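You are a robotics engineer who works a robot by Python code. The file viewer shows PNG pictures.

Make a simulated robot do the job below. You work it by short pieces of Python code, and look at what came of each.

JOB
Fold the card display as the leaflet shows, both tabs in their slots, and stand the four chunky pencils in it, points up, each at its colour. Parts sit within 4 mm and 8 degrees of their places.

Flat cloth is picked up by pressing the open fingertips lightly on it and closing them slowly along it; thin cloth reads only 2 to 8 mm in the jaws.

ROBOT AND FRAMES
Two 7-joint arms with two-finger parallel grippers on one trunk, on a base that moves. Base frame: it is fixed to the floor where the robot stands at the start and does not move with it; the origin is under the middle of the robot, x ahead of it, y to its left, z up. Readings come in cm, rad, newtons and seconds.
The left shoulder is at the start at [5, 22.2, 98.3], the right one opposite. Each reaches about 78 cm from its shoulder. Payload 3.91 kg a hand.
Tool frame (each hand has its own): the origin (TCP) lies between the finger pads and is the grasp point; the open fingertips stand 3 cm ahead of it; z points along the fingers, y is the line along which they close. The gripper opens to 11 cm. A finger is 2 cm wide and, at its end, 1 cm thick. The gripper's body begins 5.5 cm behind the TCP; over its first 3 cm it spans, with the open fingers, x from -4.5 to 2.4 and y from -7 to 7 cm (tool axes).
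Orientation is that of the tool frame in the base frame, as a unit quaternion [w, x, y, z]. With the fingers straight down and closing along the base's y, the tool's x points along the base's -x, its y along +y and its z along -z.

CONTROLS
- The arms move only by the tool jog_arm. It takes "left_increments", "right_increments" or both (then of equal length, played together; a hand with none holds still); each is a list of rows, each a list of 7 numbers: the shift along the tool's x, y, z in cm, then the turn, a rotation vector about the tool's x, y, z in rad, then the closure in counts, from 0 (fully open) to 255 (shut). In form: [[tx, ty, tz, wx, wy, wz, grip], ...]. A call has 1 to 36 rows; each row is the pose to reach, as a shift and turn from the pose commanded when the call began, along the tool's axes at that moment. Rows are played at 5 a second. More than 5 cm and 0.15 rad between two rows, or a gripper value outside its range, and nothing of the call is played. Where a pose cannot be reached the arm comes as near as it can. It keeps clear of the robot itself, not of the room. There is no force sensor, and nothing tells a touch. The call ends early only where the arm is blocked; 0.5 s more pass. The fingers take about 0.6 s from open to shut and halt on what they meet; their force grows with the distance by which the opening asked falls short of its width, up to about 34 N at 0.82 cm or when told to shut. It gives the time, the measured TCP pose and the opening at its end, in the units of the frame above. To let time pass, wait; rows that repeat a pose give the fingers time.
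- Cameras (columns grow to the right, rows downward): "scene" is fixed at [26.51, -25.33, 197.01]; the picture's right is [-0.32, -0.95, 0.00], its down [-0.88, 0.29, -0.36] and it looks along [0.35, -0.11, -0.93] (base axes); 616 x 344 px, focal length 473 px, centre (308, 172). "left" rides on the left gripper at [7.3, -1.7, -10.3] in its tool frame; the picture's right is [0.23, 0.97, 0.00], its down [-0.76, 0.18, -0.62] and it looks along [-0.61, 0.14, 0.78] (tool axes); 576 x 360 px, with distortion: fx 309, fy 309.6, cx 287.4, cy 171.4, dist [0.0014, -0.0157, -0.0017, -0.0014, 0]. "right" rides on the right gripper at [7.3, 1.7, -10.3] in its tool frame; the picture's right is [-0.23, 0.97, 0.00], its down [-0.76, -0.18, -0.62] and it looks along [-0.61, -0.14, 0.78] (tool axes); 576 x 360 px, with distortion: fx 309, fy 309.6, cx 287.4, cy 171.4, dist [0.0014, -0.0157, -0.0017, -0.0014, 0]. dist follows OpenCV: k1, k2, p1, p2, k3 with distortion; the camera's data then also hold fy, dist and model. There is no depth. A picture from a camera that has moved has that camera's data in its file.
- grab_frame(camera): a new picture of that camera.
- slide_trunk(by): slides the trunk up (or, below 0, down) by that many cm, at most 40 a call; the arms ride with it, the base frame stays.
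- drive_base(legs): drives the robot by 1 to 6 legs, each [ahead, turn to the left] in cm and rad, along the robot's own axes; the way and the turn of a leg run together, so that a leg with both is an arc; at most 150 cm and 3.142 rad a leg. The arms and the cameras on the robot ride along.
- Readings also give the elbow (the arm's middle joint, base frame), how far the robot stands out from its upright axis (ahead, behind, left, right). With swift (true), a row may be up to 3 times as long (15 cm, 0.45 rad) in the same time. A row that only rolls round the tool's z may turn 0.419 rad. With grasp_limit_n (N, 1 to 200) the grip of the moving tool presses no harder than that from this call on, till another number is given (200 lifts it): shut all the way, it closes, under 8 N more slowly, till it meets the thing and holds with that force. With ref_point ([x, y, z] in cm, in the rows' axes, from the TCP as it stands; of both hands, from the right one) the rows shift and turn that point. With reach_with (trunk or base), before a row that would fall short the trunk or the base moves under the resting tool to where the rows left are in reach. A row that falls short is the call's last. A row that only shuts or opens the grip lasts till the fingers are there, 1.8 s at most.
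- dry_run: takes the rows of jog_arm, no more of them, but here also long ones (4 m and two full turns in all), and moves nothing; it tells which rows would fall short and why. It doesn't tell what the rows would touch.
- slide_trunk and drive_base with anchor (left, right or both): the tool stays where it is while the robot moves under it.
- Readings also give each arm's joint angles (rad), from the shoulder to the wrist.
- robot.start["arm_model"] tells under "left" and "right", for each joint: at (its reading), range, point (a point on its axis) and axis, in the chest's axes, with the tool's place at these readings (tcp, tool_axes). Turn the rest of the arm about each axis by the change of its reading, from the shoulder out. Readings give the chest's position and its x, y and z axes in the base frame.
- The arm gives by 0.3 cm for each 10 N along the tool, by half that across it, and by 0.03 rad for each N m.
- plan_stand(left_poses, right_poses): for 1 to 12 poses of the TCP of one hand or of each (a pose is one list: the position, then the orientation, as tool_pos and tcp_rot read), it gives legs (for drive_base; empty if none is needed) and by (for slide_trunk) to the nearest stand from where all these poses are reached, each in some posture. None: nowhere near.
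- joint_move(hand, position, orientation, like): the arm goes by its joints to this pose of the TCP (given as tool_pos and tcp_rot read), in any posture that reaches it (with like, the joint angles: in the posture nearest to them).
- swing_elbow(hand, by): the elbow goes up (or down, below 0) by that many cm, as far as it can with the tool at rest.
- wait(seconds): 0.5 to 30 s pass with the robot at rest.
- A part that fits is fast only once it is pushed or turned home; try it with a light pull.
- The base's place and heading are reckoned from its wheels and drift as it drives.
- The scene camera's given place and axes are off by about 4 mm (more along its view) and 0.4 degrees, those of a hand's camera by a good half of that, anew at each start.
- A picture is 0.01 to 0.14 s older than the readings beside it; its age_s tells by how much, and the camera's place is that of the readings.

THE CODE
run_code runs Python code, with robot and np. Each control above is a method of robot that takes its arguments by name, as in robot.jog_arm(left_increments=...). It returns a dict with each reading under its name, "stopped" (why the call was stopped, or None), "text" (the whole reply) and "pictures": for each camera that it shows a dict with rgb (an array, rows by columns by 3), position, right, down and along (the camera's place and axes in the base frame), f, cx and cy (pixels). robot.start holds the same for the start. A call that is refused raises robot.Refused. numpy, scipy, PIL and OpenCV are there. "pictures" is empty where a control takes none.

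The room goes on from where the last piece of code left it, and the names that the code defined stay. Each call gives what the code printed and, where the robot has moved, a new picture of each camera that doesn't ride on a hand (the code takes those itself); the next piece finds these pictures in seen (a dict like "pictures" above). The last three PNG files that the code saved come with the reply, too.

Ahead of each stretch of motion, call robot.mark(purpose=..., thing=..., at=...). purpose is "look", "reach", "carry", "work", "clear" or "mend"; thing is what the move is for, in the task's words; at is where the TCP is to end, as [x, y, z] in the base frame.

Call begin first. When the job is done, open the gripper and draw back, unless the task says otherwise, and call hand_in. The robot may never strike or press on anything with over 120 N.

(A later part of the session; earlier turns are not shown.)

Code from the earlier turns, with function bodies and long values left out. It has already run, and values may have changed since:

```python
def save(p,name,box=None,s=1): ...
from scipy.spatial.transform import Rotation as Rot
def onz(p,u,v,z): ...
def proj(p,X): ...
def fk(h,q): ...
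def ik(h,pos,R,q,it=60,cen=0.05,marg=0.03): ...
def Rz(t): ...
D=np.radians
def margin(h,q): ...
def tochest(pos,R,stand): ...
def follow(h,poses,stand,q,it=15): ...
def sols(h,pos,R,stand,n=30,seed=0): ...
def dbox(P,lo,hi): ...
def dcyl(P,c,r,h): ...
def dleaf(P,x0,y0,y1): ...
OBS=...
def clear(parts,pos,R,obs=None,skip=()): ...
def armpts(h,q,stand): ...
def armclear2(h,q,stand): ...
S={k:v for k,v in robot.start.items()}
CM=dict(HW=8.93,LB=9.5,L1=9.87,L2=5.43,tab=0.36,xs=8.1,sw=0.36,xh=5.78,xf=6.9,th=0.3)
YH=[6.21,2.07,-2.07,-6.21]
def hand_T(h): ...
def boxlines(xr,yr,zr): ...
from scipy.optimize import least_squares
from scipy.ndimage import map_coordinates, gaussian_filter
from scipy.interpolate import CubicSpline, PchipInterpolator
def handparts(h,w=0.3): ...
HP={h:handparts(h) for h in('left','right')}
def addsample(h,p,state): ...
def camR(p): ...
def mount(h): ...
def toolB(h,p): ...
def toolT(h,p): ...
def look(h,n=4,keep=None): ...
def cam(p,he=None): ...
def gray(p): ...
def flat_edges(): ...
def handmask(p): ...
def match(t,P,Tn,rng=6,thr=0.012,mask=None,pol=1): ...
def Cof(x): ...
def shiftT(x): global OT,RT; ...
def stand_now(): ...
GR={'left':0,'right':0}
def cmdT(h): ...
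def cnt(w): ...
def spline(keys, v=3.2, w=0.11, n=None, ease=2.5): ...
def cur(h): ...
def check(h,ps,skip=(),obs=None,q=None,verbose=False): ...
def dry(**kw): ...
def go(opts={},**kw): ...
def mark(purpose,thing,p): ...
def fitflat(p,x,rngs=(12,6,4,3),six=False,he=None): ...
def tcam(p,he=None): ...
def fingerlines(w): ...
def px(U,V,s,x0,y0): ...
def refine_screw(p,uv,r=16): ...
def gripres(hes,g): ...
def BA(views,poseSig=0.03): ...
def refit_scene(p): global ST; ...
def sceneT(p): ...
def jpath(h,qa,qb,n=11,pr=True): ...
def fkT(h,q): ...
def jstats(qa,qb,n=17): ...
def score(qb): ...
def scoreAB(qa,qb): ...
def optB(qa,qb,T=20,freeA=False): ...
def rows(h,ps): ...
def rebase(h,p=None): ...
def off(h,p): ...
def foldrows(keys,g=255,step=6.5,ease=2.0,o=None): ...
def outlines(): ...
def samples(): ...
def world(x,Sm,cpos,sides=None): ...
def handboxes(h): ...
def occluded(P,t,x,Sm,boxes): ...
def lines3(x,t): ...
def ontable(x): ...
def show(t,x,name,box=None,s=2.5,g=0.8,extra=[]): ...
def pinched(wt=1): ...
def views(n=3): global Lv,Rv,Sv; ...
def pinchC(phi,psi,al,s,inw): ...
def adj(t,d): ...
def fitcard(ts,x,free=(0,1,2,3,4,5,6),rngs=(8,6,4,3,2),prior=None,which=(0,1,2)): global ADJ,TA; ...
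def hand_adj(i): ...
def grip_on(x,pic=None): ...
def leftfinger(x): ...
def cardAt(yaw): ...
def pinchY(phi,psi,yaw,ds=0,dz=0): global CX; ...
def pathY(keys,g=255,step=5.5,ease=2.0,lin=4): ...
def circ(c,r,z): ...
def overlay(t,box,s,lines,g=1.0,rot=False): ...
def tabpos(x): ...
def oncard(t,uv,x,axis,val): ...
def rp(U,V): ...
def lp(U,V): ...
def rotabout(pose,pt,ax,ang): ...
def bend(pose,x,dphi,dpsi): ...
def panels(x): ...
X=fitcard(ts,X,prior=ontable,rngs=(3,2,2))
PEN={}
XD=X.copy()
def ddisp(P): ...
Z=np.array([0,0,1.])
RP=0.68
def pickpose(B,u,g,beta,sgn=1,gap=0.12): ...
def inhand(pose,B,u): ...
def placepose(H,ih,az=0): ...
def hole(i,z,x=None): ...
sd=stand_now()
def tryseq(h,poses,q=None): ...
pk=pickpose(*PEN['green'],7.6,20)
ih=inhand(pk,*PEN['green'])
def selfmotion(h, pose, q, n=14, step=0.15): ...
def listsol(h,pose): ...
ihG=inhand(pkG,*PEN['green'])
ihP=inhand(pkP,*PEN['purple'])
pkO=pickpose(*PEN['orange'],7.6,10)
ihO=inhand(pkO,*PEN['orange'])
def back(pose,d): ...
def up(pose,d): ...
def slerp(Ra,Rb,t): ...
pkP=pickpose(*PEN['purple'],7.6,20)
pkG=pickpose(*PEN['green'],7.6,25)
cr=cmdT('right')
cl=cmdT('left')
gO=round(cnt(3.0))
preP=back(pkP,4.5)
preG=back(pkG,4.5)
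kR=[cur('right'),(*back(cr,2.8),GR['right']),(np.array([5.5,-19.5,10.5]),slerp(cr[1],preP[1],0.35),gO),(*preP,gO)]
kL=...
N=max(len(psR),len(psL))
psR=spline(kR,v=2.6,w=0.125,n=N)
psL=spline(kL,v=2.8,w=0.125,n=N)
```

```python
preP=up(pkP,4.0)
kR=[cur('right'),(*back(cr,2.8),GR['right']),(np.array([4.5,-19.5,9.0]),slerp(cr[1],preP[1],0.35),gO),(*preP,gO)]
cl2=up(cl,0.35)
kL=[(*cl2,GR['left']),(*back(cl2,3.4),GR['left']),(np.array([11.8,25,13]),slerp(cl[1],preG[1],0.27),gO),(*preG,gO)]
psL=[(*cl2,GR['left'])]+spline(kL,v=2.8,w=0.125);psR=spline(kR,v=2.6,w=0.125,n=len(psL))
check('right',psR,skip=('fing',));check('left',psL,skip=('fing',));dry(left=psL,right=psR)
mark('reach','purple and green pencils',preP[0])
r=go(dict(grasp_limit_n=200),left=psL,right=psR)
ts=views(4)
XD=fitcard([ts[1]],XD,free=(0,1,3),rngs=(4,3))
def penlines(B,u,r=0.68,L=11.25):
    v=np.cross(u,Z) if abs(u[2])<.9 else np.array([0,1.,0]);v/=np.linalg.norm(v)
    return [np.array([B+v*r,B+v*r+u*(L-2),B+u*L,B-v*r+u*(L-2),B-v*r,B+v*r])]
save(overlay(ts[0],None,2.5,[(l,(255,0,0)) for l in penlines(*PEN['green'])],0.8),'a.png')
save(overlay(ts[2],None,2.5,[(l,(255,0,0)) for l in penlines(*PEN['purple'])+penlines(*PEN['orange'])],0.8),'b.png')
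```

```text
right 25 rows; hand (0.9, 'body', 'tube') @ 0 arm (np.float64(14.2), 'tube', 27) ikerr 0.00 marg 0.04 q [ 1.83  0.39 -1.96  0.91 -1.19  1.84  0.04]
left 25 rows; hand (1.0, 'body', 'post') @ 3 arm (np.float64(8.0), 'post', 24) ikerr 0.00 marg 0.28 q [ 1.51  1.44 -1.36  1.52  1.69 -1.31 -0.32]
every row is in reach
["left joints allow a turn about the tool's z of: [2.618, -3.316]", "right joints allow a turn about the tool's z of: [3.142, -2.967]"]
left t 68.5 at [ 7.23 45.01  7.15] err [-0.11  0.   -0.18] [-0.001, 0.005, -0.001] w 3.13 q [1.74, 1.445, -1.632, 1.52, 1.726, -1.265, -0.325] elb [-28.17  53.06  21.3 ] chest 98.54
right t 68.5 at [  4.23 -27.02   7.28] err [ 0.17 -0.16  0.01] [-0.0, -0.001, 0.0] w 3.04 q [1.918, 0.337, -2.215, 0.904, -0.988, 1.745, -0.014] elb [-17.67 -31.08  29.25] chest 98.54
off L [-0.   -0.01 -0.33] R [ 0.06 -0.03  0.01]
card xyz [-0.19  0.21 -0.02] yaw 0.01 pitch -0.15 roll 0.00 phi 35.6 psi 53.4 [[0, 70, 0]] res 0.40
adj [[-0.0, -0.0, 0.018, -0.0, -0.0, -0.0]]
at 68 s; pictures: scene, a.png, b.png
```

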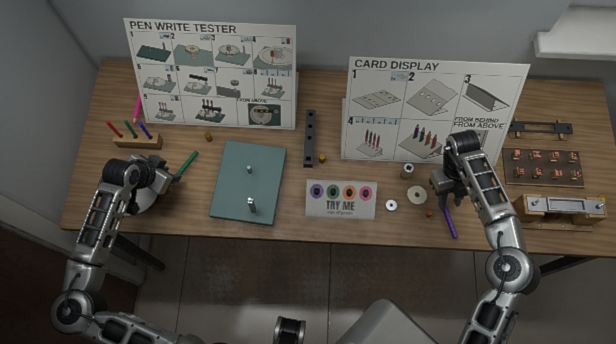

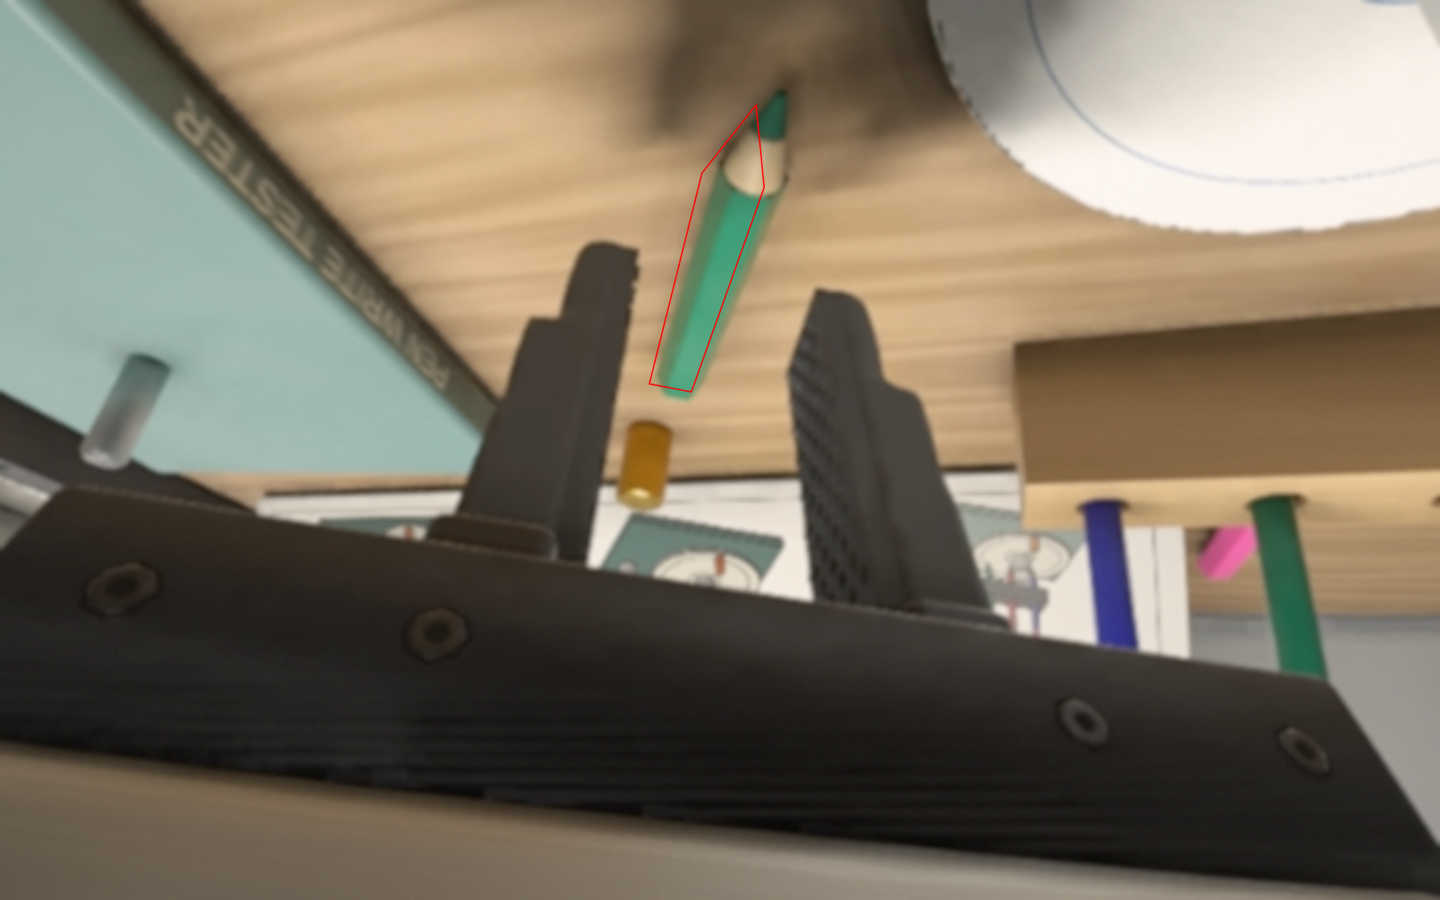

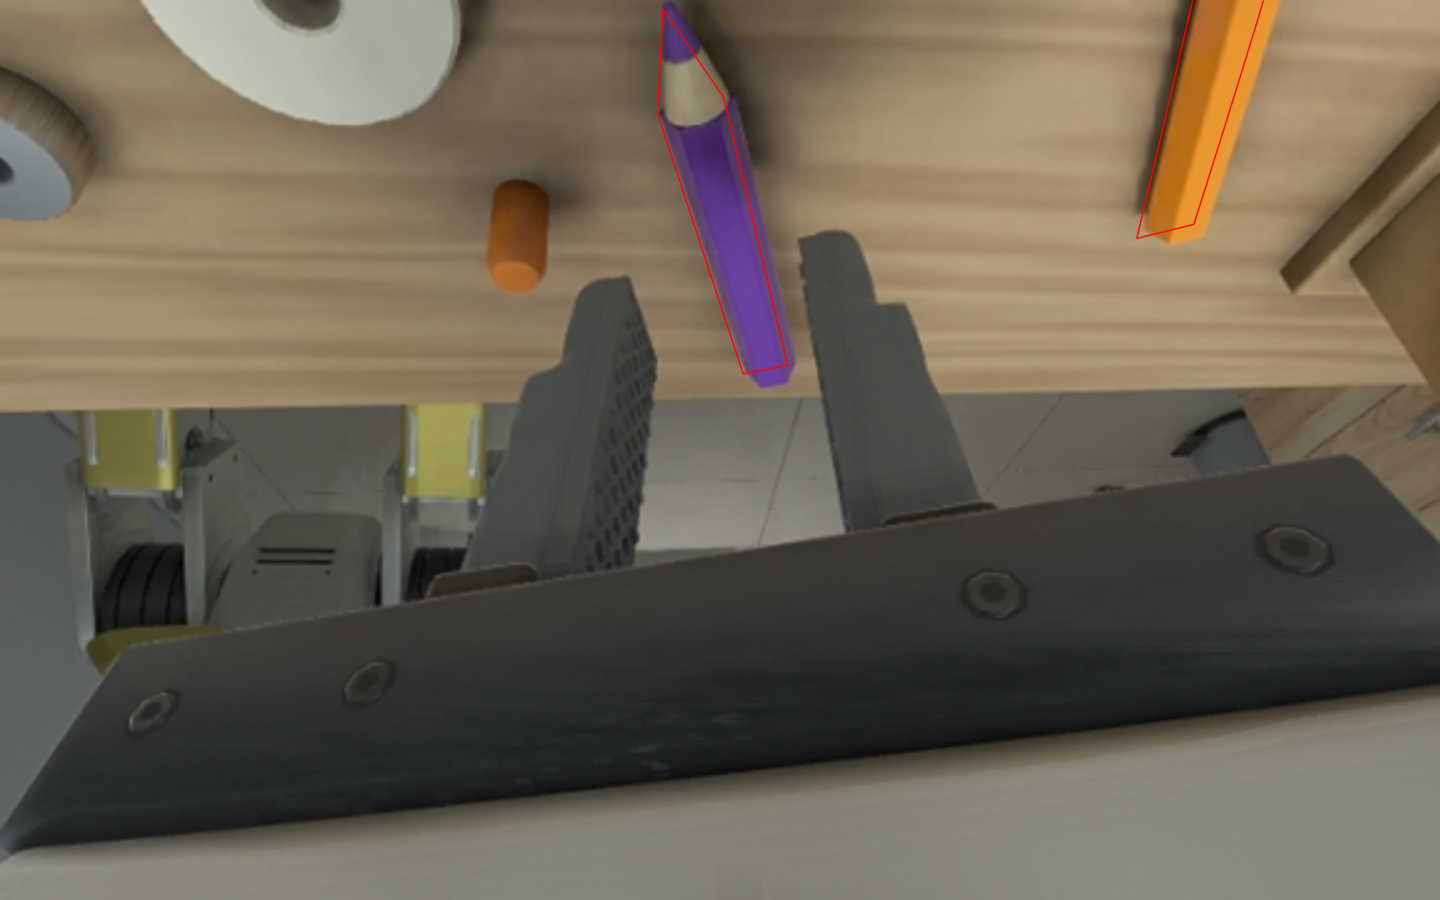

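```python
def chroma(t,name):
    a=t['rgb'].astype(float)+4;s=a.sum(2);r,g,b=(a[...,i]/s for i in range(3))
    return gaussian_filter({'purple':(b-g)*3,'green':(g-r)*3,'orange':(r-b)*2,'pink':(r+b-2*g)*2}[name],0.6)
def hexedges(B,u,v0,Rc,rho):
    v=v0-u*(v0@u);v/=np.linalg.norm(v);w=np.cross(u,v)
    return [Rc*(np.cos(rho+k*np.pi/3)*v+np.sin(rho+k*np.pi/3)*w) for k in range(6)]
def silh(t,B,u,v0,Rc,rho,ss):
    n=np.cross(u,B-t['position']);n/=np.linalg.norm(n);E_=hexedges(B,u,v0,Rc,rho);c=B-t['position'];c=c-u*(c@u)
    a=[(e@n)/np.linalg.norm(c+e-n*(e@n)) for e in E_];out=[]
    for sg,k in((1,int(np.argmax(a))),(-1,int(np.argmin(a)))): out.append((sg,B+E_[k]+np.outer(ss,u),n))
    return out
def penmatch(t,name,B,u,v0,Rc,rho,ss,rng,boxes=None):
    g=chroma(t,name);out=[];o=0 if 'dist' in t else -.5;H,Wd=g.shape
    for sg,P,n in silh(t,B,u,v0,Rc,rho,ss):
        uv=proj(t,P);d=proj(t,P+.05*u)-uv;d/=np.linalg.norm(d,axis=1)[:,None];nn=np.stack([-d[:,1],d[:,0]],1);nn*=np.sign(((proj(t,P+.05*sg*n)-uv)*nn).sum(1))[:,None]
        s=np.arange(-rng,rng+.01,.25);Q=uv[:,None]+s[None,:,None]*nn[:,None]+o;v=map_coordinates(g,[Q[...,1],Q[...,0]],order=3,mode='nearest');gr=-np.gradient(v,.25,axis=1)
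        i=gr.argmax(1);ok=(i>1)&(i<len(s)-2)&(gr.max(1)>0.03)&(uv[:,0]>3)&(uv[:,0]<Wd-4)&(uv[:,1]>3)&(uv[:,1]<H-4)
        if boxes is not None: ok&=~occluded(P,t,XD,np.full((len(P),1),9),boxes)
        i=np.clip(i,1,len(s)-2);r_=np.arange(len(i));a,b,c=gr[r_,i-1],gr[r_,i],gr[r_,i+1]
        out.append((ok,uv+(s[i]+.125*(a-c)/(a-2*b+c-1e-12))[:,None]*nn,nn))
    return out
PL=dict(L=11.25,Lb=9.2,Rc=0.75)
def pendraw(t,B,u,v0,rho=0):
    E_=hexedges(B,u,v0,PL['Rc'],rho);ls=[P[[0,-1]] for sg,P,n in silh(t,B,u,v0,PL['Rc'],rho,np.array([0,PL['Lb']]))]
    ls+=[np.array([l[1],B+u*PL['L']]) for l in ls[:2]];ls.append(np.array([B+e for e in E_+E_[:1]]));return [(l,(255,255,0)) for l in ls]
def fitlying(t,name,B,u,pts=(),freeR=True):
    z=np.array([B[0],B[1],np.arctan2(u[1],u[0]),PL['Rc'],PL['L']]);ss=np.linspace(.6,8.6,25);boxes=handboxes('left')+handboxes('right')
    def mk(z):
        u=np.array([np.cos(z[2]),np.sin(z[2]),0]);return np.array([z[0],z[1],z[3]*.866]),u,np.cross(u,Z),z[3],0
    for rng in(12,8,4,3):
        M=penmatch(t,name,*mk(z),ss,rng,boxes);z0=z.copy()
        def f(z):
            res=[]
            for (sg,P,n),(ok,m_,nn) in zip(silh(t,*mk(z),ss),M):res+=list(((proj(t,P)-m_)*nn).sum(1)[ok])
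            B,u,v,Rc,_=mk(z)
            for kind,uv in pts: res+=list(3*(proj(t,B+u*z[4] if kind=='tip' else B+Z*Rc*.866)[0]-uv))
            return np.r_[res,(z[3]-PL['Rc'])/(0.1 if freeR else .002),(z[4]-PL['L'])/(.5 if freeR else .02),(z-z0)[:2]*.3]
        r=least_squares(f,z,loss='soft_l1',f_scale=.6);z=r.x
    print(name,z.round(3).tolist(),[int(m_[0].sum()) for m_ in M],np.median(np.abs(r.fun)).round(2));return mk(z)[:2]
gB=fitlying(ts[0],'green',PEN['green'][0]+[.2,.35,0],PEN['green'][1],[('tip',px(784,91,2.5,0,0)),('end',px(679,398,2.5,0,0))])
pB=fitlying(ts[2],'purple',*PEN['purple'],[('tip',px(669,2,2.5,0,0)),('end',px(774,386,2.5,0,0))])
save(overlay(ts[0],(240,25,340,170),7,pendraw(ts[0],*gB,np.cross(gB[1],Z)),0.8),'a.png');save(overlay(ts[2],(240,0,340,165),6.5,pendraw(ts[2],*pB,np.cross(pB[1],Z)),0.8),'b.png')
print('pink end',onz(ts[0],*px(1216,579,2.5,0,0),1.3),'leaflet corner',onz(ts[0],*px(1186,527,2.5,0,0),0.3))
```

```text
green [16.546, 39.898, 2.604, 0.637, 11.401] [25, 25] 0.15
purple [-4.102, -29.446, 0.29, 0.76, 11.34] [25, 25] 0.1
pink end [34.64 58.27  1.3 ] leaflet corner [30.87 56.62  0.3 ]
at 68 s; pictures: a.png, b.png
```

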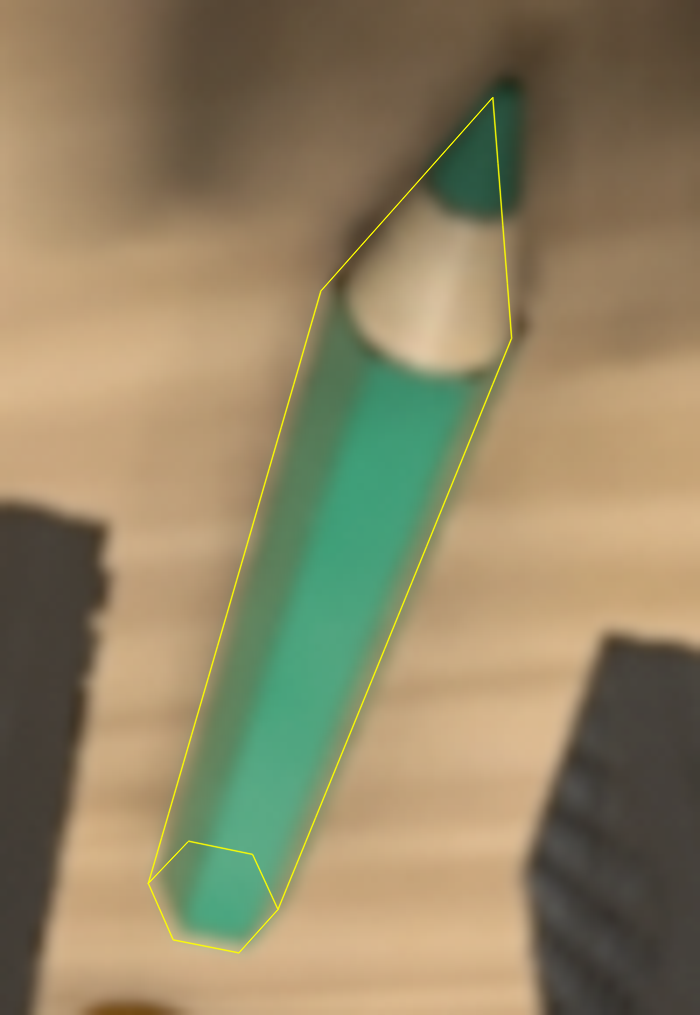

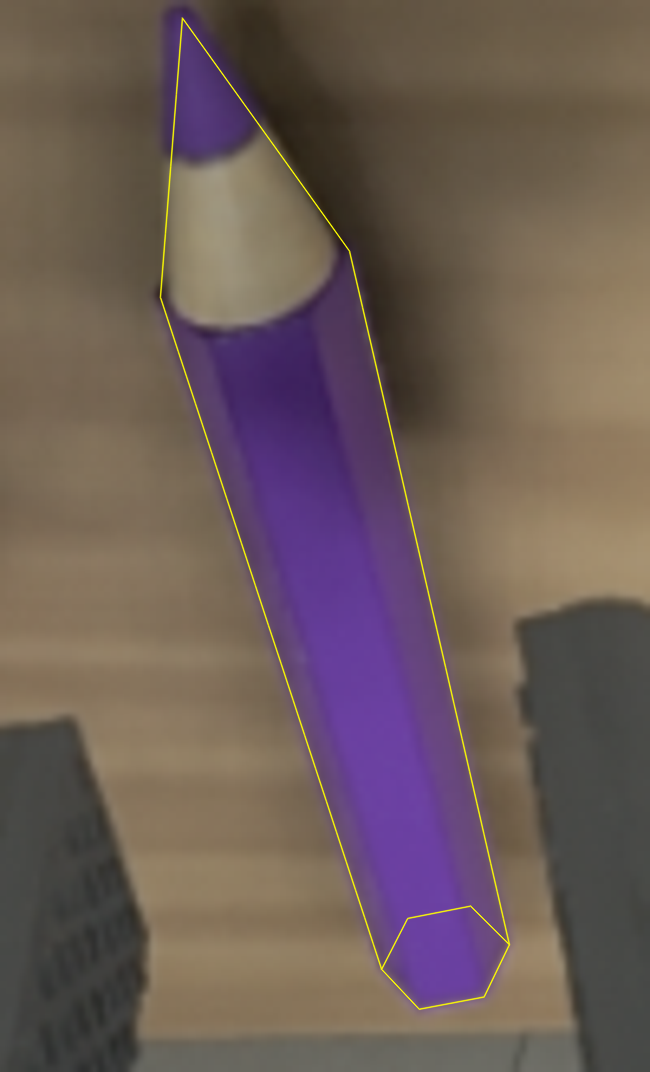

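```python
PL['L']=11.3;RP=0.65
gB=fitlying(ts[0],'green',*gB,[('tip',px(784,92,2.5,0,0)),('end',px(679,398,2.5,0,0))],freeR=False)
PEN['green']=gB;PEN['purple']=(pB[0]*[1,1,0]+[0,0,RP],pB[1])
pkP=pickpose(*PEN['purple'],7.6,20,gap=0.14);pkG=pickpose(*PEN['green'],7.6,25,gap=0.14)
oL=np.array([0,-0.01,-0.29]);oR=np.array([0.07,-0.04,0.01]);g2=round(cnt(2.4))
psL=spline([cur('left'),(pkG[0]-oL,pkG[1],g2)],v=1.4);psR=spline([cur('right'),(pkP[0]-oR,pkP[1],g2)],v=1.4,n=len(psL))
print(min(clear({'f':handparts('right',11*(1-g/255))['fing']},p,R,obs=['peg','disc']) for p,R,g in psR))
mark('reach','purple and green pencils',pkP[0])
r=go(left=psL,right=psR)
r=go(dict(grasp_limit_n=20),left=[(*cmdT('left'),255)],right=[(*cmdT('right'),255)])
ts=views(4)
save(overlay(ts[0],(200,20,400,250),4.5,pendraw(ts[0],*PEN['green'],np.cross(gB[1],Z)),0.8),'a.png');save(overlay(ts[2],(200,0,400,230),4.5,pendraw(ts[2],*PEN['purple'],np.cross(pB[1],Z)),0.8),'b.png')
```

```text
green [16.411, 39.952, 2.596, 0.69, 11.298] [25, 25] 0.68
(1.6, 'f', 'peg')
["left joints allow a turn about the tool's z of: [2.618, -3.316]", "right joints allow a turn about the tool's z of: [2.967, -2.967]"]
left t 70.7 at [ 8.74 44.29  3.13] err [-0.13 -0.25 -0.38] [-0.003, -0.004, -0.001] w 2.55 q [1.649, 1.401, -1.662, 1.475, 1.74, -1.143, -0.372] elb [-26.78  52.42  20.96] chest 98.55
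right t 70.7 at [  4.14 -27.01   3.32] err [ 0.11 -0.05  0.04] [0.006, 0.001, 0.001] w 2.44 q [1.852, 0.347, -2.218, 0.929, -1.012, 1.67, -0.003] elb [-17.01 -31.9   27.34] chest 98.55
["left joints allow a turn about the tool's z of: [2.618, -3.316]", "right joints allow a turn about the tool's z of: [2.967, -2.967]"]
left t 71.6 at [ 8.74 44.3   3.13] err [-0.13 -0.24 -0.38] [-0.003, -0.004, -0.001] w 1.44 q [1.649, 1.401, -1.662, 1.475, 1.74, -1.143, -0.372] elb [-26.78  52.42  20.96] chest 98.54
right t 71.6 at [  3.98 -27.01   3.33] err [-0.05 -0.05  0.05] [0.006, 0.001, 0.001] w 1.42 q [1.855, 0.351, -2.217, 0.935, -1.012, 1.669, 0.0] elb [-17.42 -31.59  27.23] chest 98.54
off L [-0.06 -0.16 -0.16] R [ 0.01 -0.11  0.  ]
at 72 s; pictures: scene, a.png, b.png
```

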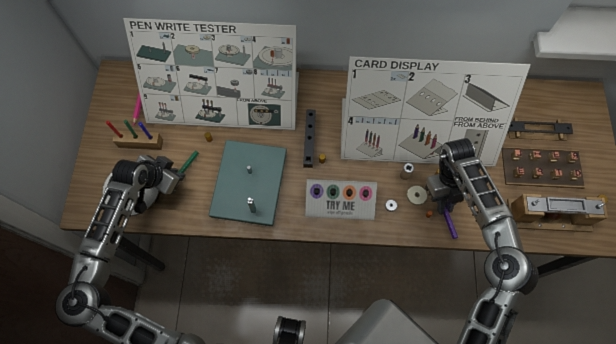

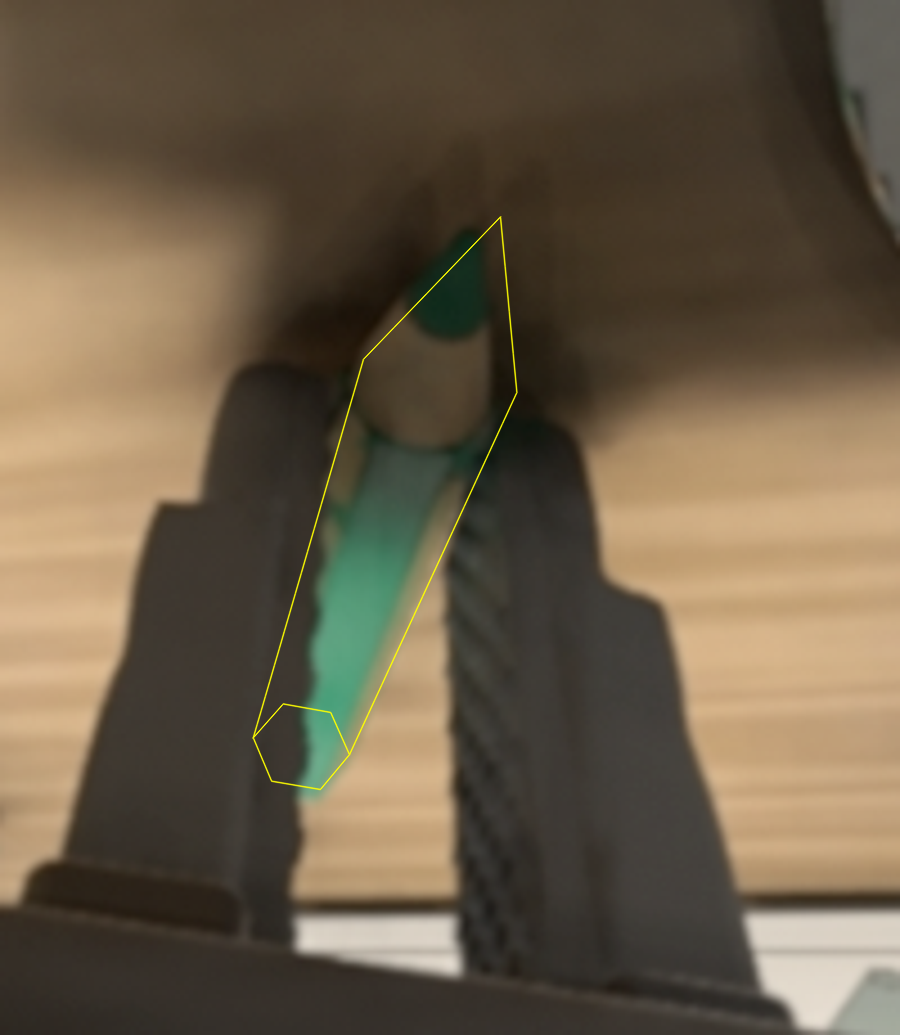

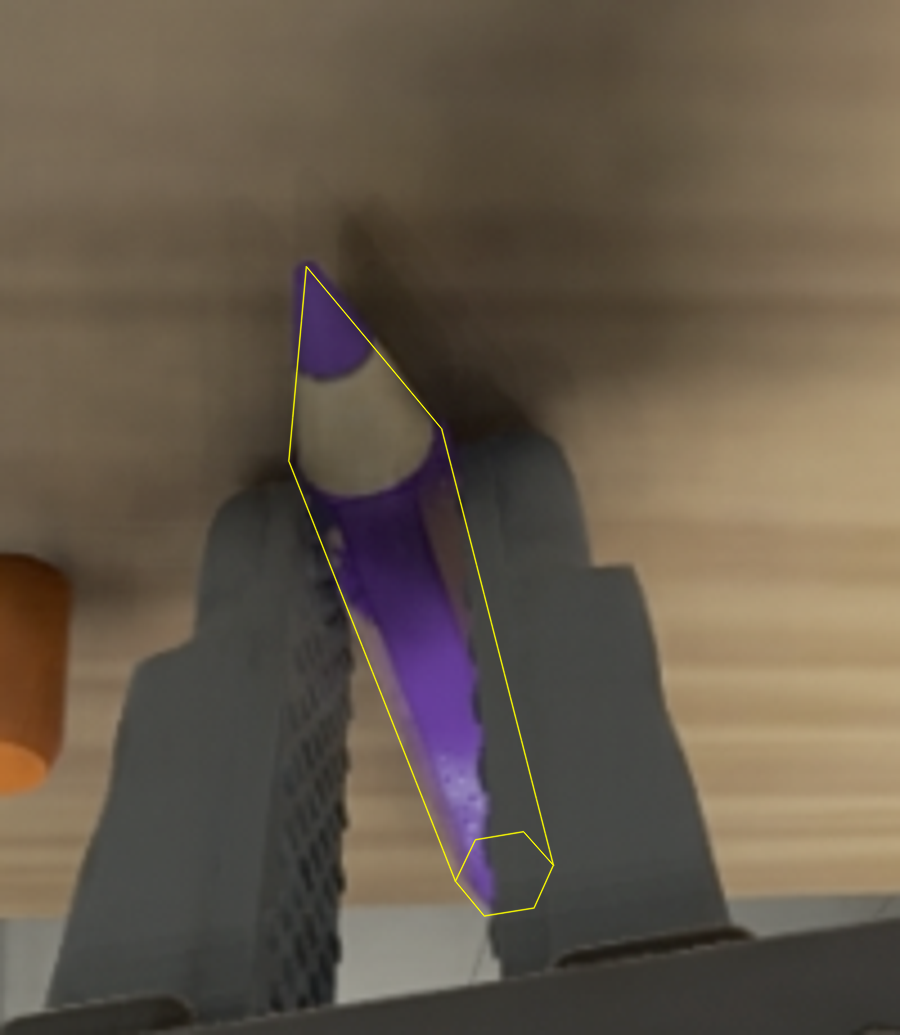

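```python
IH={'right':inhand(pkP,*PEN['purple']),'left':inhand(pkG,*PEN['green'])};print(IH)
def penpts(ih):
    e,u=ih;v=np.array([0,1.,0]);w=np.cross(u,v);return np.array([e+u*s+(.75 if s<9.5 else .2)*(np.cos(a)*v+np.sin(a)*w) for s in np.linspace(0,11.3,12) for a in np.arange(6)*np.pi/3])
def jointkeys(h,qs,n=4):
    qs=np.array(qs);s=np.r_[0,np.cumsum(np.linalg.norm(np.diff(qs,axis=0),axis=1))];f=PchipInterpolator(s,qs)
    return [fkT(h,f(a)) for a in np.linspace(0,s[-1],n*(len(qs)-1)+1)]
def solve(h,pose,q):
    q,ep,er=ik(h,*tochest(*pose,sd),q,it=60,cen=0.02)
    if ep>0.02 or er>0.01:print('IK short',ep,er)
    return q
def carry(h,start,qs_target,goal,g,lift=3.0,bump=3.0,n=6,**kw):
    q0_=solve(h,up(start,lift),S[h+'_joint angles']);K=jointkeys(h,[q0_]+qs_target,n);m_=len(K)-1
    K=[(p+Z*bump*np.sin(np.pi*i/m_),R) for i,(p,R) in enumerate(K)]
    return [(*start,g)]+[(*k,g) for k in K]+([(*goal,g)] if goal else [])
def checkpen(h,ps,ih,obs=None):
    c=[clear({'pen':penpts(ih)},p,R,obs=obs) for p,R,g in ps];print('  pencil',[(a[0],a[2]) for a in c[::2]])
sd=stand_now()
hovP=placepose(hole(0,5.5),IH['right'],5);qP=solve('right',up(hovP,2.5),[1.94,-0.11,-2.04,1.83,-2.54,1.43,2.12]);print(qP)
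waitG=placepose([5,19,9],IH['left'],-45);qG=solve('left',waitG,[1.8,0.9,-1.8,2.0,1.0,-0.8,-2.2]);print(qG)
oR=np.array([0.04,-0.05,0.02]);oL=np.array([-0.05,-0.1,-0.27])
kR=carry('right',cmdT('right'),[qP],(hovP[0]-oR,hovP[1]),255,bump=4);kL=carry('left',cmdT('left'),[qG],None,255,bump=4)
psR=spline(kR,v=3.0,w=0.12);psL=spline(kL,v=3.0,w=0.12);N=max(len(psR),len(psL));psR=spline(kR,v=3.0,w=0.12,n=N);psL=spline(kL,v=3.0,w=0.12,n=N)
check('right',psR,skip=('fing',),verbose=True);checkpen('right',psR,IH['right']);check('left',psL,skip=('fing',),verbose=True);checkpen('left',psL,IH['left']);dry(left=psL,right=psR)
from scipy.spatial import cKDTree
def handdist(psL,psR):
    A=np.concatenate(list(HP['left'].values()))[::3];B=np.concatenate(list(HP['right'].values()))[::3]
    return min(cKDTree(A@a[1].T+a[0]).query(B@b[1].T+b[0])[0].min() for a,b in zip(psL,psR))
print('hands',handdist(psL,psR))
```

```text
27) [ 1.9   0.34 -2.07  1.   -1.2   1.75  0.18]
[  5.14 -24.96   8.26] (7.1, 'body', 'tube') (np.float64(19.4), 'leafR', 27) [ 1.91  0.33 -2.06  1.04 -1.25  1.74  0.25]
[  5.53 -24.23   8.71] (7.0, 'body', 'tube') (np.float64(20.0), 'leafR', 27) [ 1.93  0.31 -2.06  1.07 -1.3   1.73  0.32]
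[  5.94 -23.41   9.36] (7.3, 'body', 'tube') (np.float64(20.7), 'leafR', 27) [ 1.94  0.29 -2.05  1.1  -1.34  1.72  0.39]
[  6.36 -22.6   10.  ] (7.7, 'body', 'tube') (np.float64(21.5), 'leafR', 27) [ 1.96  0.28 -2.05  1.13 -1.39  1.7   0.45]
[  6.77 -21.73  10.64] (8.2, 'body', 'tube') (np.float64(22.2), 'display', 27) [ 1.97  0.26 -2.04  1.17 -1.43  1.69  0.52]
[  7.17 -20.77  11.28] (8.5, 'body', 'display') (np.float64(22.3), 'display', 27) [ 1.99  0.25 -2.03  1.2  -1.48  1.67  0.59]
[  7.56 -19.7   11.92] (8.4, 'body', 'display') (np.float64(22.5), 'display', 27) [ 2.    0.24 -2.02  1.24 -1.52  1.65  0.66]
[  7.96 -18.58  12.53] (8.3, 'body', 'display') (np.float64(22.7), 'display', 27) [ 2.02  0.22 -2.01  1.28 -1.57  1.63  0.73]
[  8.31 -17.43  13.1 ] (8.4, 'body', 'display') (np.float64(22.8), 'display', 27) [ 2.03  0.21 -2.01  1.31 -1.61  1.61  0.8 ]
[  8.58 -16.21  13.64] (8.5, 'body', 'display') (np.float64(22.8), 'display', 27) [ 2.04  0.2  -2.    1.35 -1.66  1.59  0.87]
[  8.7  -14.89  14.13] (8.7, 'body', 'display') (np.float64(22.7), 'display', 27) [ 2.05  0.19 -1.99  1.39 -1.71  1.57  0.94]
[  8.77 -13.52  14.59] (8.9, 'body', 'display') (np.float64(23.1), 'display', 27) [ 2.06  0.18 -1.98  1.43 -1.76  1.55  1.02]
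[  8.83 -12.12  15.01] (9.2, 'body', 'display') (np.float64(23.7), 'display', 27) [ 2.06  0.17 -1.97  1.47 -1.81  1.53  1.09]
[  8.86 -10.65  15.39] (9.5, 'body', 'display') (np.float64(24.1), 'display', 27) [ 2.07  0.16 -1.96  1.51 -1.86  1.51  1.16]
[ 8.88 -9.11 15.71] (9.6, 'body', 'display') (np.float64(24.5), 'display', 27) [ 2.07  0.14 -1.95  1.54 -1.91  1.49  1.23]
[ 8.79 -7.49 15.98] (9.9, 'body', 'display') (np.float64(24.8), 'display', 27) [ 2.07  0.13 -1.94  1.57 -1.97  1.47  1.3 ]
[ 8.5  -5.9  16.22] (10.3, 'body', 'display') (np.float64(25.2), 'display', 27) [ 2.07  0.12 -1.93  1.61 -2.02  1.45  1.38]
[ 8.08 -4.31 16.43] (10.8, 'body', 'display') (np.float64(25.6), 'display', 27) [ 2.07  0.11 -1.92  1.65 -2.08  1.44  1.45]
[ 7.58 -2.69 16.56] (11.3, 'body', 'display') (np.float64(25.9), 'display', 27) [ 2.07  0.1  -1.92  1.69 -2.13  1.42  1.53]
[ 7.02 -0.99 16.6 ] (11.8, 'body', 'display') (np.float64(25.5), 'post', 27) [ 2.07  0.09 -1.91  1.72 -2.19  1.41  1.6 ]
[ 6.26  0.68 16.6 ] (12.1, 'body', 'display') (np.float64(25.2), 'post', 27) [ 2.06  0.08 -1.9   1.76 -2.25  1.39  1.67]
[ 5.4   2.29 16.6 ] (12.5, 'body', 'display') (np.float64(25.1), 'table', 27) [ 2.05  0.07 -1.89  1.8  -2.31  1.38  1.74]
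[ 4.48  3.89 16.59] (12.9, 'body', 'post') (np.float64(24.8), 'table', 27) [ 2.05  0.06 -1.88  1.84 -2.37  1.37  1.81]
[ 3.51  5.47 16.58] (12.0, 'body', 'post') (np.float64(24.6), 'table', 27) [ 2.03  0.04 -1.87  1.87 -2.43  1.37  1.88]
[ 2.97  6.3  15.58] (11.2, 'body', 'post') (np.float64(23.5), 'table', 27) [ 2.01  0.03 -1.89  1.89 -2.49  1.37  1.93]
[ 2.96  6.31 14.43] (10.9, 'body', 'post') (np.float64(22.4), 'table', 27) [ 1.99  0.02 -1.91  1.89 -2.51  1.37  1.95]
[ 2.96  6.31 14.04] (10.8, 'body', 'post') (np.float64(22.1), 'table', 27) [ 1.99  0.02 -1.91  1.89 -2.52  1.38  1.96]
right 32 rows; hand (4.2, 'cam', 'leafR') @ 0 arm (np.float64(16.0), 'leafR', 27) ikerr 0.00 marg 0.23 q [ 1.99  0.02 -1.91  1.89 -2.52  1.38  1.96]
  pencil [(0.4, 'table'), (3.4, 'table'), (3.9, 'peg'), (3.8, 'peg'), (3.9, 'peg'), (3.8, 'peg'), (4.2, 'peg'), (5.0, 'tube'), (5.0, 'tube'), (5.0, 'display'), (2.0, 'display'), (1.7, 'display'), (1.8, 'display'), (1.8, 'display'), (2.4, 'display'), (0.9, 'display')]
[ 8.87 44.54  4.09] (5.2, 'body', 'wheel') (np.float64(18.5), 'wheel', 27) [ 1.64  1.4  -1.63  1.46  1.74 -1.18 -0.38]
[ 8.87 44.54  5.86] (6.7, 'body', 'wheel') (np.float64(19.7), 'pens', 27) [ 1.66  1.4  -1.59  1.46  1.73 -1.23 -0.37]
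[ 9.01 44.08  8.01] (7.2, 'body', 'pens') (np.float64(21.0), 'pens', 27) [ 1.68  1.39 -1.55  1.47  1.72 -1.27 -0.42]
[ 9.21 43.38  8.71] (7.8, 'body', 'pens') (np.float64(21.6), 'pens', 27) [ 1.67  1.39 -1.52  1.49  1.71 -1.27 -0.51]
[ 9.39 42.67  9.18] (8.4, 'body', 'pens') (np.float64(22.1), 'pens', 27) [ 1.66  1.4  -1.5   1.52  1.7  -1.25 -0.6 ]
[ 9.55 41.95  9.62] (8.7, 'body', 'pens') (np.float64(22.5), 'pens', 27) [ 1.65  1.4  -1.48  1.54  1.69 -1.23 -0.69]
[ 9.67 41.19 10.17] (9.0, 'body', 'pens') (np.float64(23.0), 'pens', 27) [ 1.65  1.4  -1.46  1.56  1.68 -1.22 -0.78]
[ 9.74 40.42 10.91] (9.7, 'body', 'pens') (np.float64(23.7), 'pens', 27) [ 1.64  1.4  -1.44  1.59  1.68 -1.21 -0.87]
[ 9.79 39.65 11.64] (10.6, 'body', 'pens') (np.float64(24.4), 'pens', 27) [ 1.64  1.4  -1.42  1.61  1.67 -1.2  -0.96]
[ 9.83 38.87 12.34] (11.8, 'body', 'pens') (np.float64(25.1), 'pens', 27) [ 1.64  1.4  -1.41  1.64  1.67 -1.19 -1.05]
[ 9.86 38.07 13.01] (13.1, 'body', 'pens') (np.float64(25.7), 'table', 20) [ 1.63  1.4  -1.39  1.66  1.66 -1.17 -1.14]
[ 9.87 37.24 13.64] (13.5, 'body', 'post') (np.float64(25.9), 'table', 19) [ 1.63  1.4  -1.37  1.68  1.66 -1.16 -1.23]
[ 9.83 36.4  14.23] (13.1, 'body', 'post') (np.float64(25.9), 'post', 27) [ 1.63  1.4  -1.36  1.7   1.65 -1.15 -1.32]
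[ 9.74 35.58 14.79] (12.7, 'body', 'post') (np.float64(25.7), 'post', 27) [ 1.62  1.4  -1.34  1.73  1.65 -1.13 -1.41]
[ 9.62 34.74 15.3 ] (12.3, 'body', 'post') (np.float64(25.5), 'post', 27) [ 1.62  1.4  -1.33  1.75  1.64 -1.11 -1.51]
[ 9.47 33.88 15.77] (11.9, 'body', 'post') (np.float64(25.2), 'post', 27) [ 1.61  1.4  -1.31  1.78  1.64 -1.09 -1.6 ]
[ 9.31 33.   16.17] (11.6, 'body', 'post') (np.float64(24.9), 'post', 27) [ 1.6   1.41 -1.3   1.81  1.64 -1.07 -1.69]
[ 9.1  32.12 16.54] (11.2, 'body', 'post') (np.float64(24.6), 'post', 27) [ 1.59  1.41 -1.29  1.83  1.63 -1.04 -1.78]
[ 8.85 31.25 16.87] (10.9, 'body', 'post') (np.float64(24.3), 'post', 27) [ 1.59  1.41 -1.28  1.86  1.63 -1.02 -1.87]
[ 8.56 30.37 17.16] (10.5, 'body', 'post') (np.float64(24.0), 'post', 27) [ 1.58  1.42 -1.27  1.89  1.63 -1.   -1.97]
[ 8.24 29.48 17.39] (10.0, 'body', 'post') (np.float64(23.6), 'post', 27) [ 1.57  1.42 -1.26  1.91  1.62 -0.97 -2.06]
[ 7.89 28.57 17.55] (9.5, 'body', 'post') (np.float64(23.2), 'post', 27) [ 1.55  1.43 -1.26  1.94  1.62 -0.93 -2.15]
[ 7.5  27.67 17.69] (9.0, 'body', 'post') (np.float64(22.7), 'post', 27) [ 1.54  1.43 -1.25  1.97  1.61 -0.89 -2.24]
[ 7.07 26.79 17.81] (8.5, 'body', 'post') (np.float64(22.3), 'post', 27) [ 1.53  1.44 -1.25  2.    1.6  -0.86 -2.34]
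[ 6.6  25.89 17.9 ] (8.1, 'body', 'post') (np.float64(21.9), 'post', 27) [ 1.52  1.44 -1.24  2.03  1.6  -0.83 -2.43]
[ 6.09 24.99 17.93] (7.6, 'body', 'post') (np.float64(21.5), 'post', 27) [ 1.51  1.45 -1.24  2.06  1.59 -0.8  -2.53]
[ 5.54 24.07 17.93] (7.1, 'body', 'post') (np.float64(21.1), 'post', 27) [ 1.49  1.45 -1.23  2.09  1.58 -0.77 -2.62]
[ 4.94 23.17 17.93] (6.7, 'body', 'post') (np.float64(20.7), 'post', 27) [ 1.48  1.46 -1.23  2.12  1.57 -0.73 -2.71]
[ 4.32 22.29 17.91] (6.3, 'body', 'post') (np.float64(20.4), 'post', 27) [ 1.47  1.47 -1.23  2.15  1.56 -0.69 -2.8 ]
[ 3.66 21.42 17.86] (5.9, 'body', 'post') (np.float64(20.0), 'post', 27) [ 1.45  1.47 -1.23  2.18  1.54 -0.65 -2.9 ]
[ 3.25 20.91 17.83] (5.7, 'body', 'post') (np.float64(19.8), 'post', 27) [ 1.44  1.48 -1.23  2.2   1.54 -0.63 -2.96]
[ 3.12 20.74 17.81] (5.7, 'body', 'post') (np.float64(19.7), 'post', 27) [ 1.45  1.48 -1.24  2.21  1.53 -0.62 -2.97]
left 32 rows; hand (5.2, 'body', 'wheel') @ 0 arm (np.float64(18.5), 'wheel', 27) ikerr 0.01 marg 0.03 q [ 1.45  1.48 -1.24  2.21  1.53 -0.62 -2.97]
  pencil [(0.8, 'table'), (4.3, 'brassL'), (4.8, 'brassL'), (5.9, 'teal'), (7.1, 'teal'), (7.2, 'post2'), (6.5, 'post2'), (6.3, 'post2'), (6.3, 'post2'), (6.4, 'post'), (5.3, 'post'), (4.6, 'post'), (4.0, 'post'), (3.8, 'post'), (3.9, 'post'), (4.2, 'post')]
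every row is in reach
hands 8.317038220463871
at 72 s; pictures: scene
```

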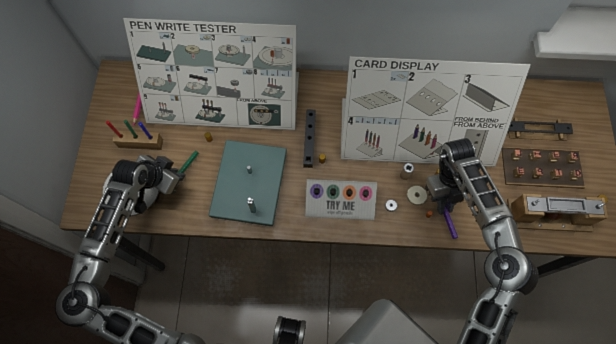

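```python
waitG=placepose([5.5,19.5,8.5],IH['left'],-33);qG=solve('left',waitG,[1.7,1.1,-1.6,2.1,1.1,-0.8,-2.3]);print(qG)
kL=carry('left',cmdT('left'),[qG],None,255,bump=3)
psR=spline(kR,v=3.2,w=0.135);psL=spline(kL,v=3.2,w=0.135);N=max(len(psR),len(psL));psR=spline(kR,v=3.2,w=0.135,n=N);psL=spline(kL,v=3.2,w=0.135,n=N)
check('left',psL,skip=('fing',));checkpen('left',psL,IH['left']);print('hands',handdist(psL,psR));dry(left=psL,right=psR)
mark('carry','purple pencil',hovP[0])
r=go(left=psL,right=psR)
ts=views(5)
XD=fitcard(ts,XD,free=(0,1,3),rngs=(6,4,3,2))
def heldpen(h,adjusted=True):
    p,R=hand_adj(0 if h=='left' else 2);e,u=IH[h];return p+R@e,R@u,R[:,1]
def both(t): return sum([pendraw(t,*heldpen(h)) for h in IH],[])
show(TA[0],XD,'a.png',None,2.5,0.8,both(TA[0]));show(TA[2],XD,'b.png',None,2.5,0.8,both(TA[2]));show(TA[1],XD,'c.png',(265,150,405,240),9,0.8,both(TA[1]))
print(heldpen('right'),hole(0,0))
```

```text
[ 1.72  1.46 -1.53  2.31  1.11 -0.69 -2.47]
left 28 rows; hand (5.1, 'body', 'post') @ 27 arm (np.float64(18.5), 'wheel', 27) ikerr 0.00 marg 0.21 q [ 1.53  1.46 -1.33  2.31  1.11 -0.71 -2.49]
  pencil [(0.9, 'table'), (4.1, 'brassL'), (4.3, 'brassL'), (5.0, 'teal'), (5.9, 'teal'), (5.9, 'post2'), (4.9, 'post2'), (4.3, 'post2'), (4.1, 'post2'), (4.2, 'post2'), (4.7, 'post2'), (4.8, 'post'), (4.4, 'post'), (4.3, 'post')]
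hands 7.215018973760017
every row is in reach
["left joints allow a turn about the tool's z of: [0.524, -5.411]", "right joints allow a turn about the tool's z of: [1.571, -1.396]"]
left t 77.6 at [ 3.16 20.77 17.11] err [-0.14 -0.16 -0.21] [-0.002, -0.003, -0.005] w 1.44 q [1.794, 1.454, -1.604, 2.306, 1.105, -0.684, -2.461] elb [-28.34  52.88  21.34] chest 98.21
right t 77.6 at [ 2.99  6.23 14.19] err [ 0.03 -0.08  0.15] [0.003, 0.008, 0.0] w 1.42 q [2.238, -0.082, -2.098, 1.897, -2.382, 1.19, 2.166] elb [-19.01 -18.59  37.73] chest 98.21
off L [-0.01 -0.09 -0.17] R [-0.02 -0.    0.41]
card xyz [-0.2   0.26 -0.02] yaw -0.25 pitch -0.15 roll 0.00 phi 35.6 psi 53.4 [[0, 17, 0], [0, 47, 0], [0, 2, 0]] res 0.28
adj [[0.014, -0.046, -0.019, 0.001, -0.001, 0.001], [-0.005, 0.008, 0.006, 0.0, 0.0, 0.0], [0.005, 0.014, -0.007, 0.001, -0.0, 0.001]]
(array([5.52, 6.62, 5.87]), array([ 0.01, -0.01,  1.  ]), array([ 0.09, -1.  , -0.01])) [5.64 6.51 0.  ]
at 78 s; pictures: scene, a.png, b.png, c.png
```

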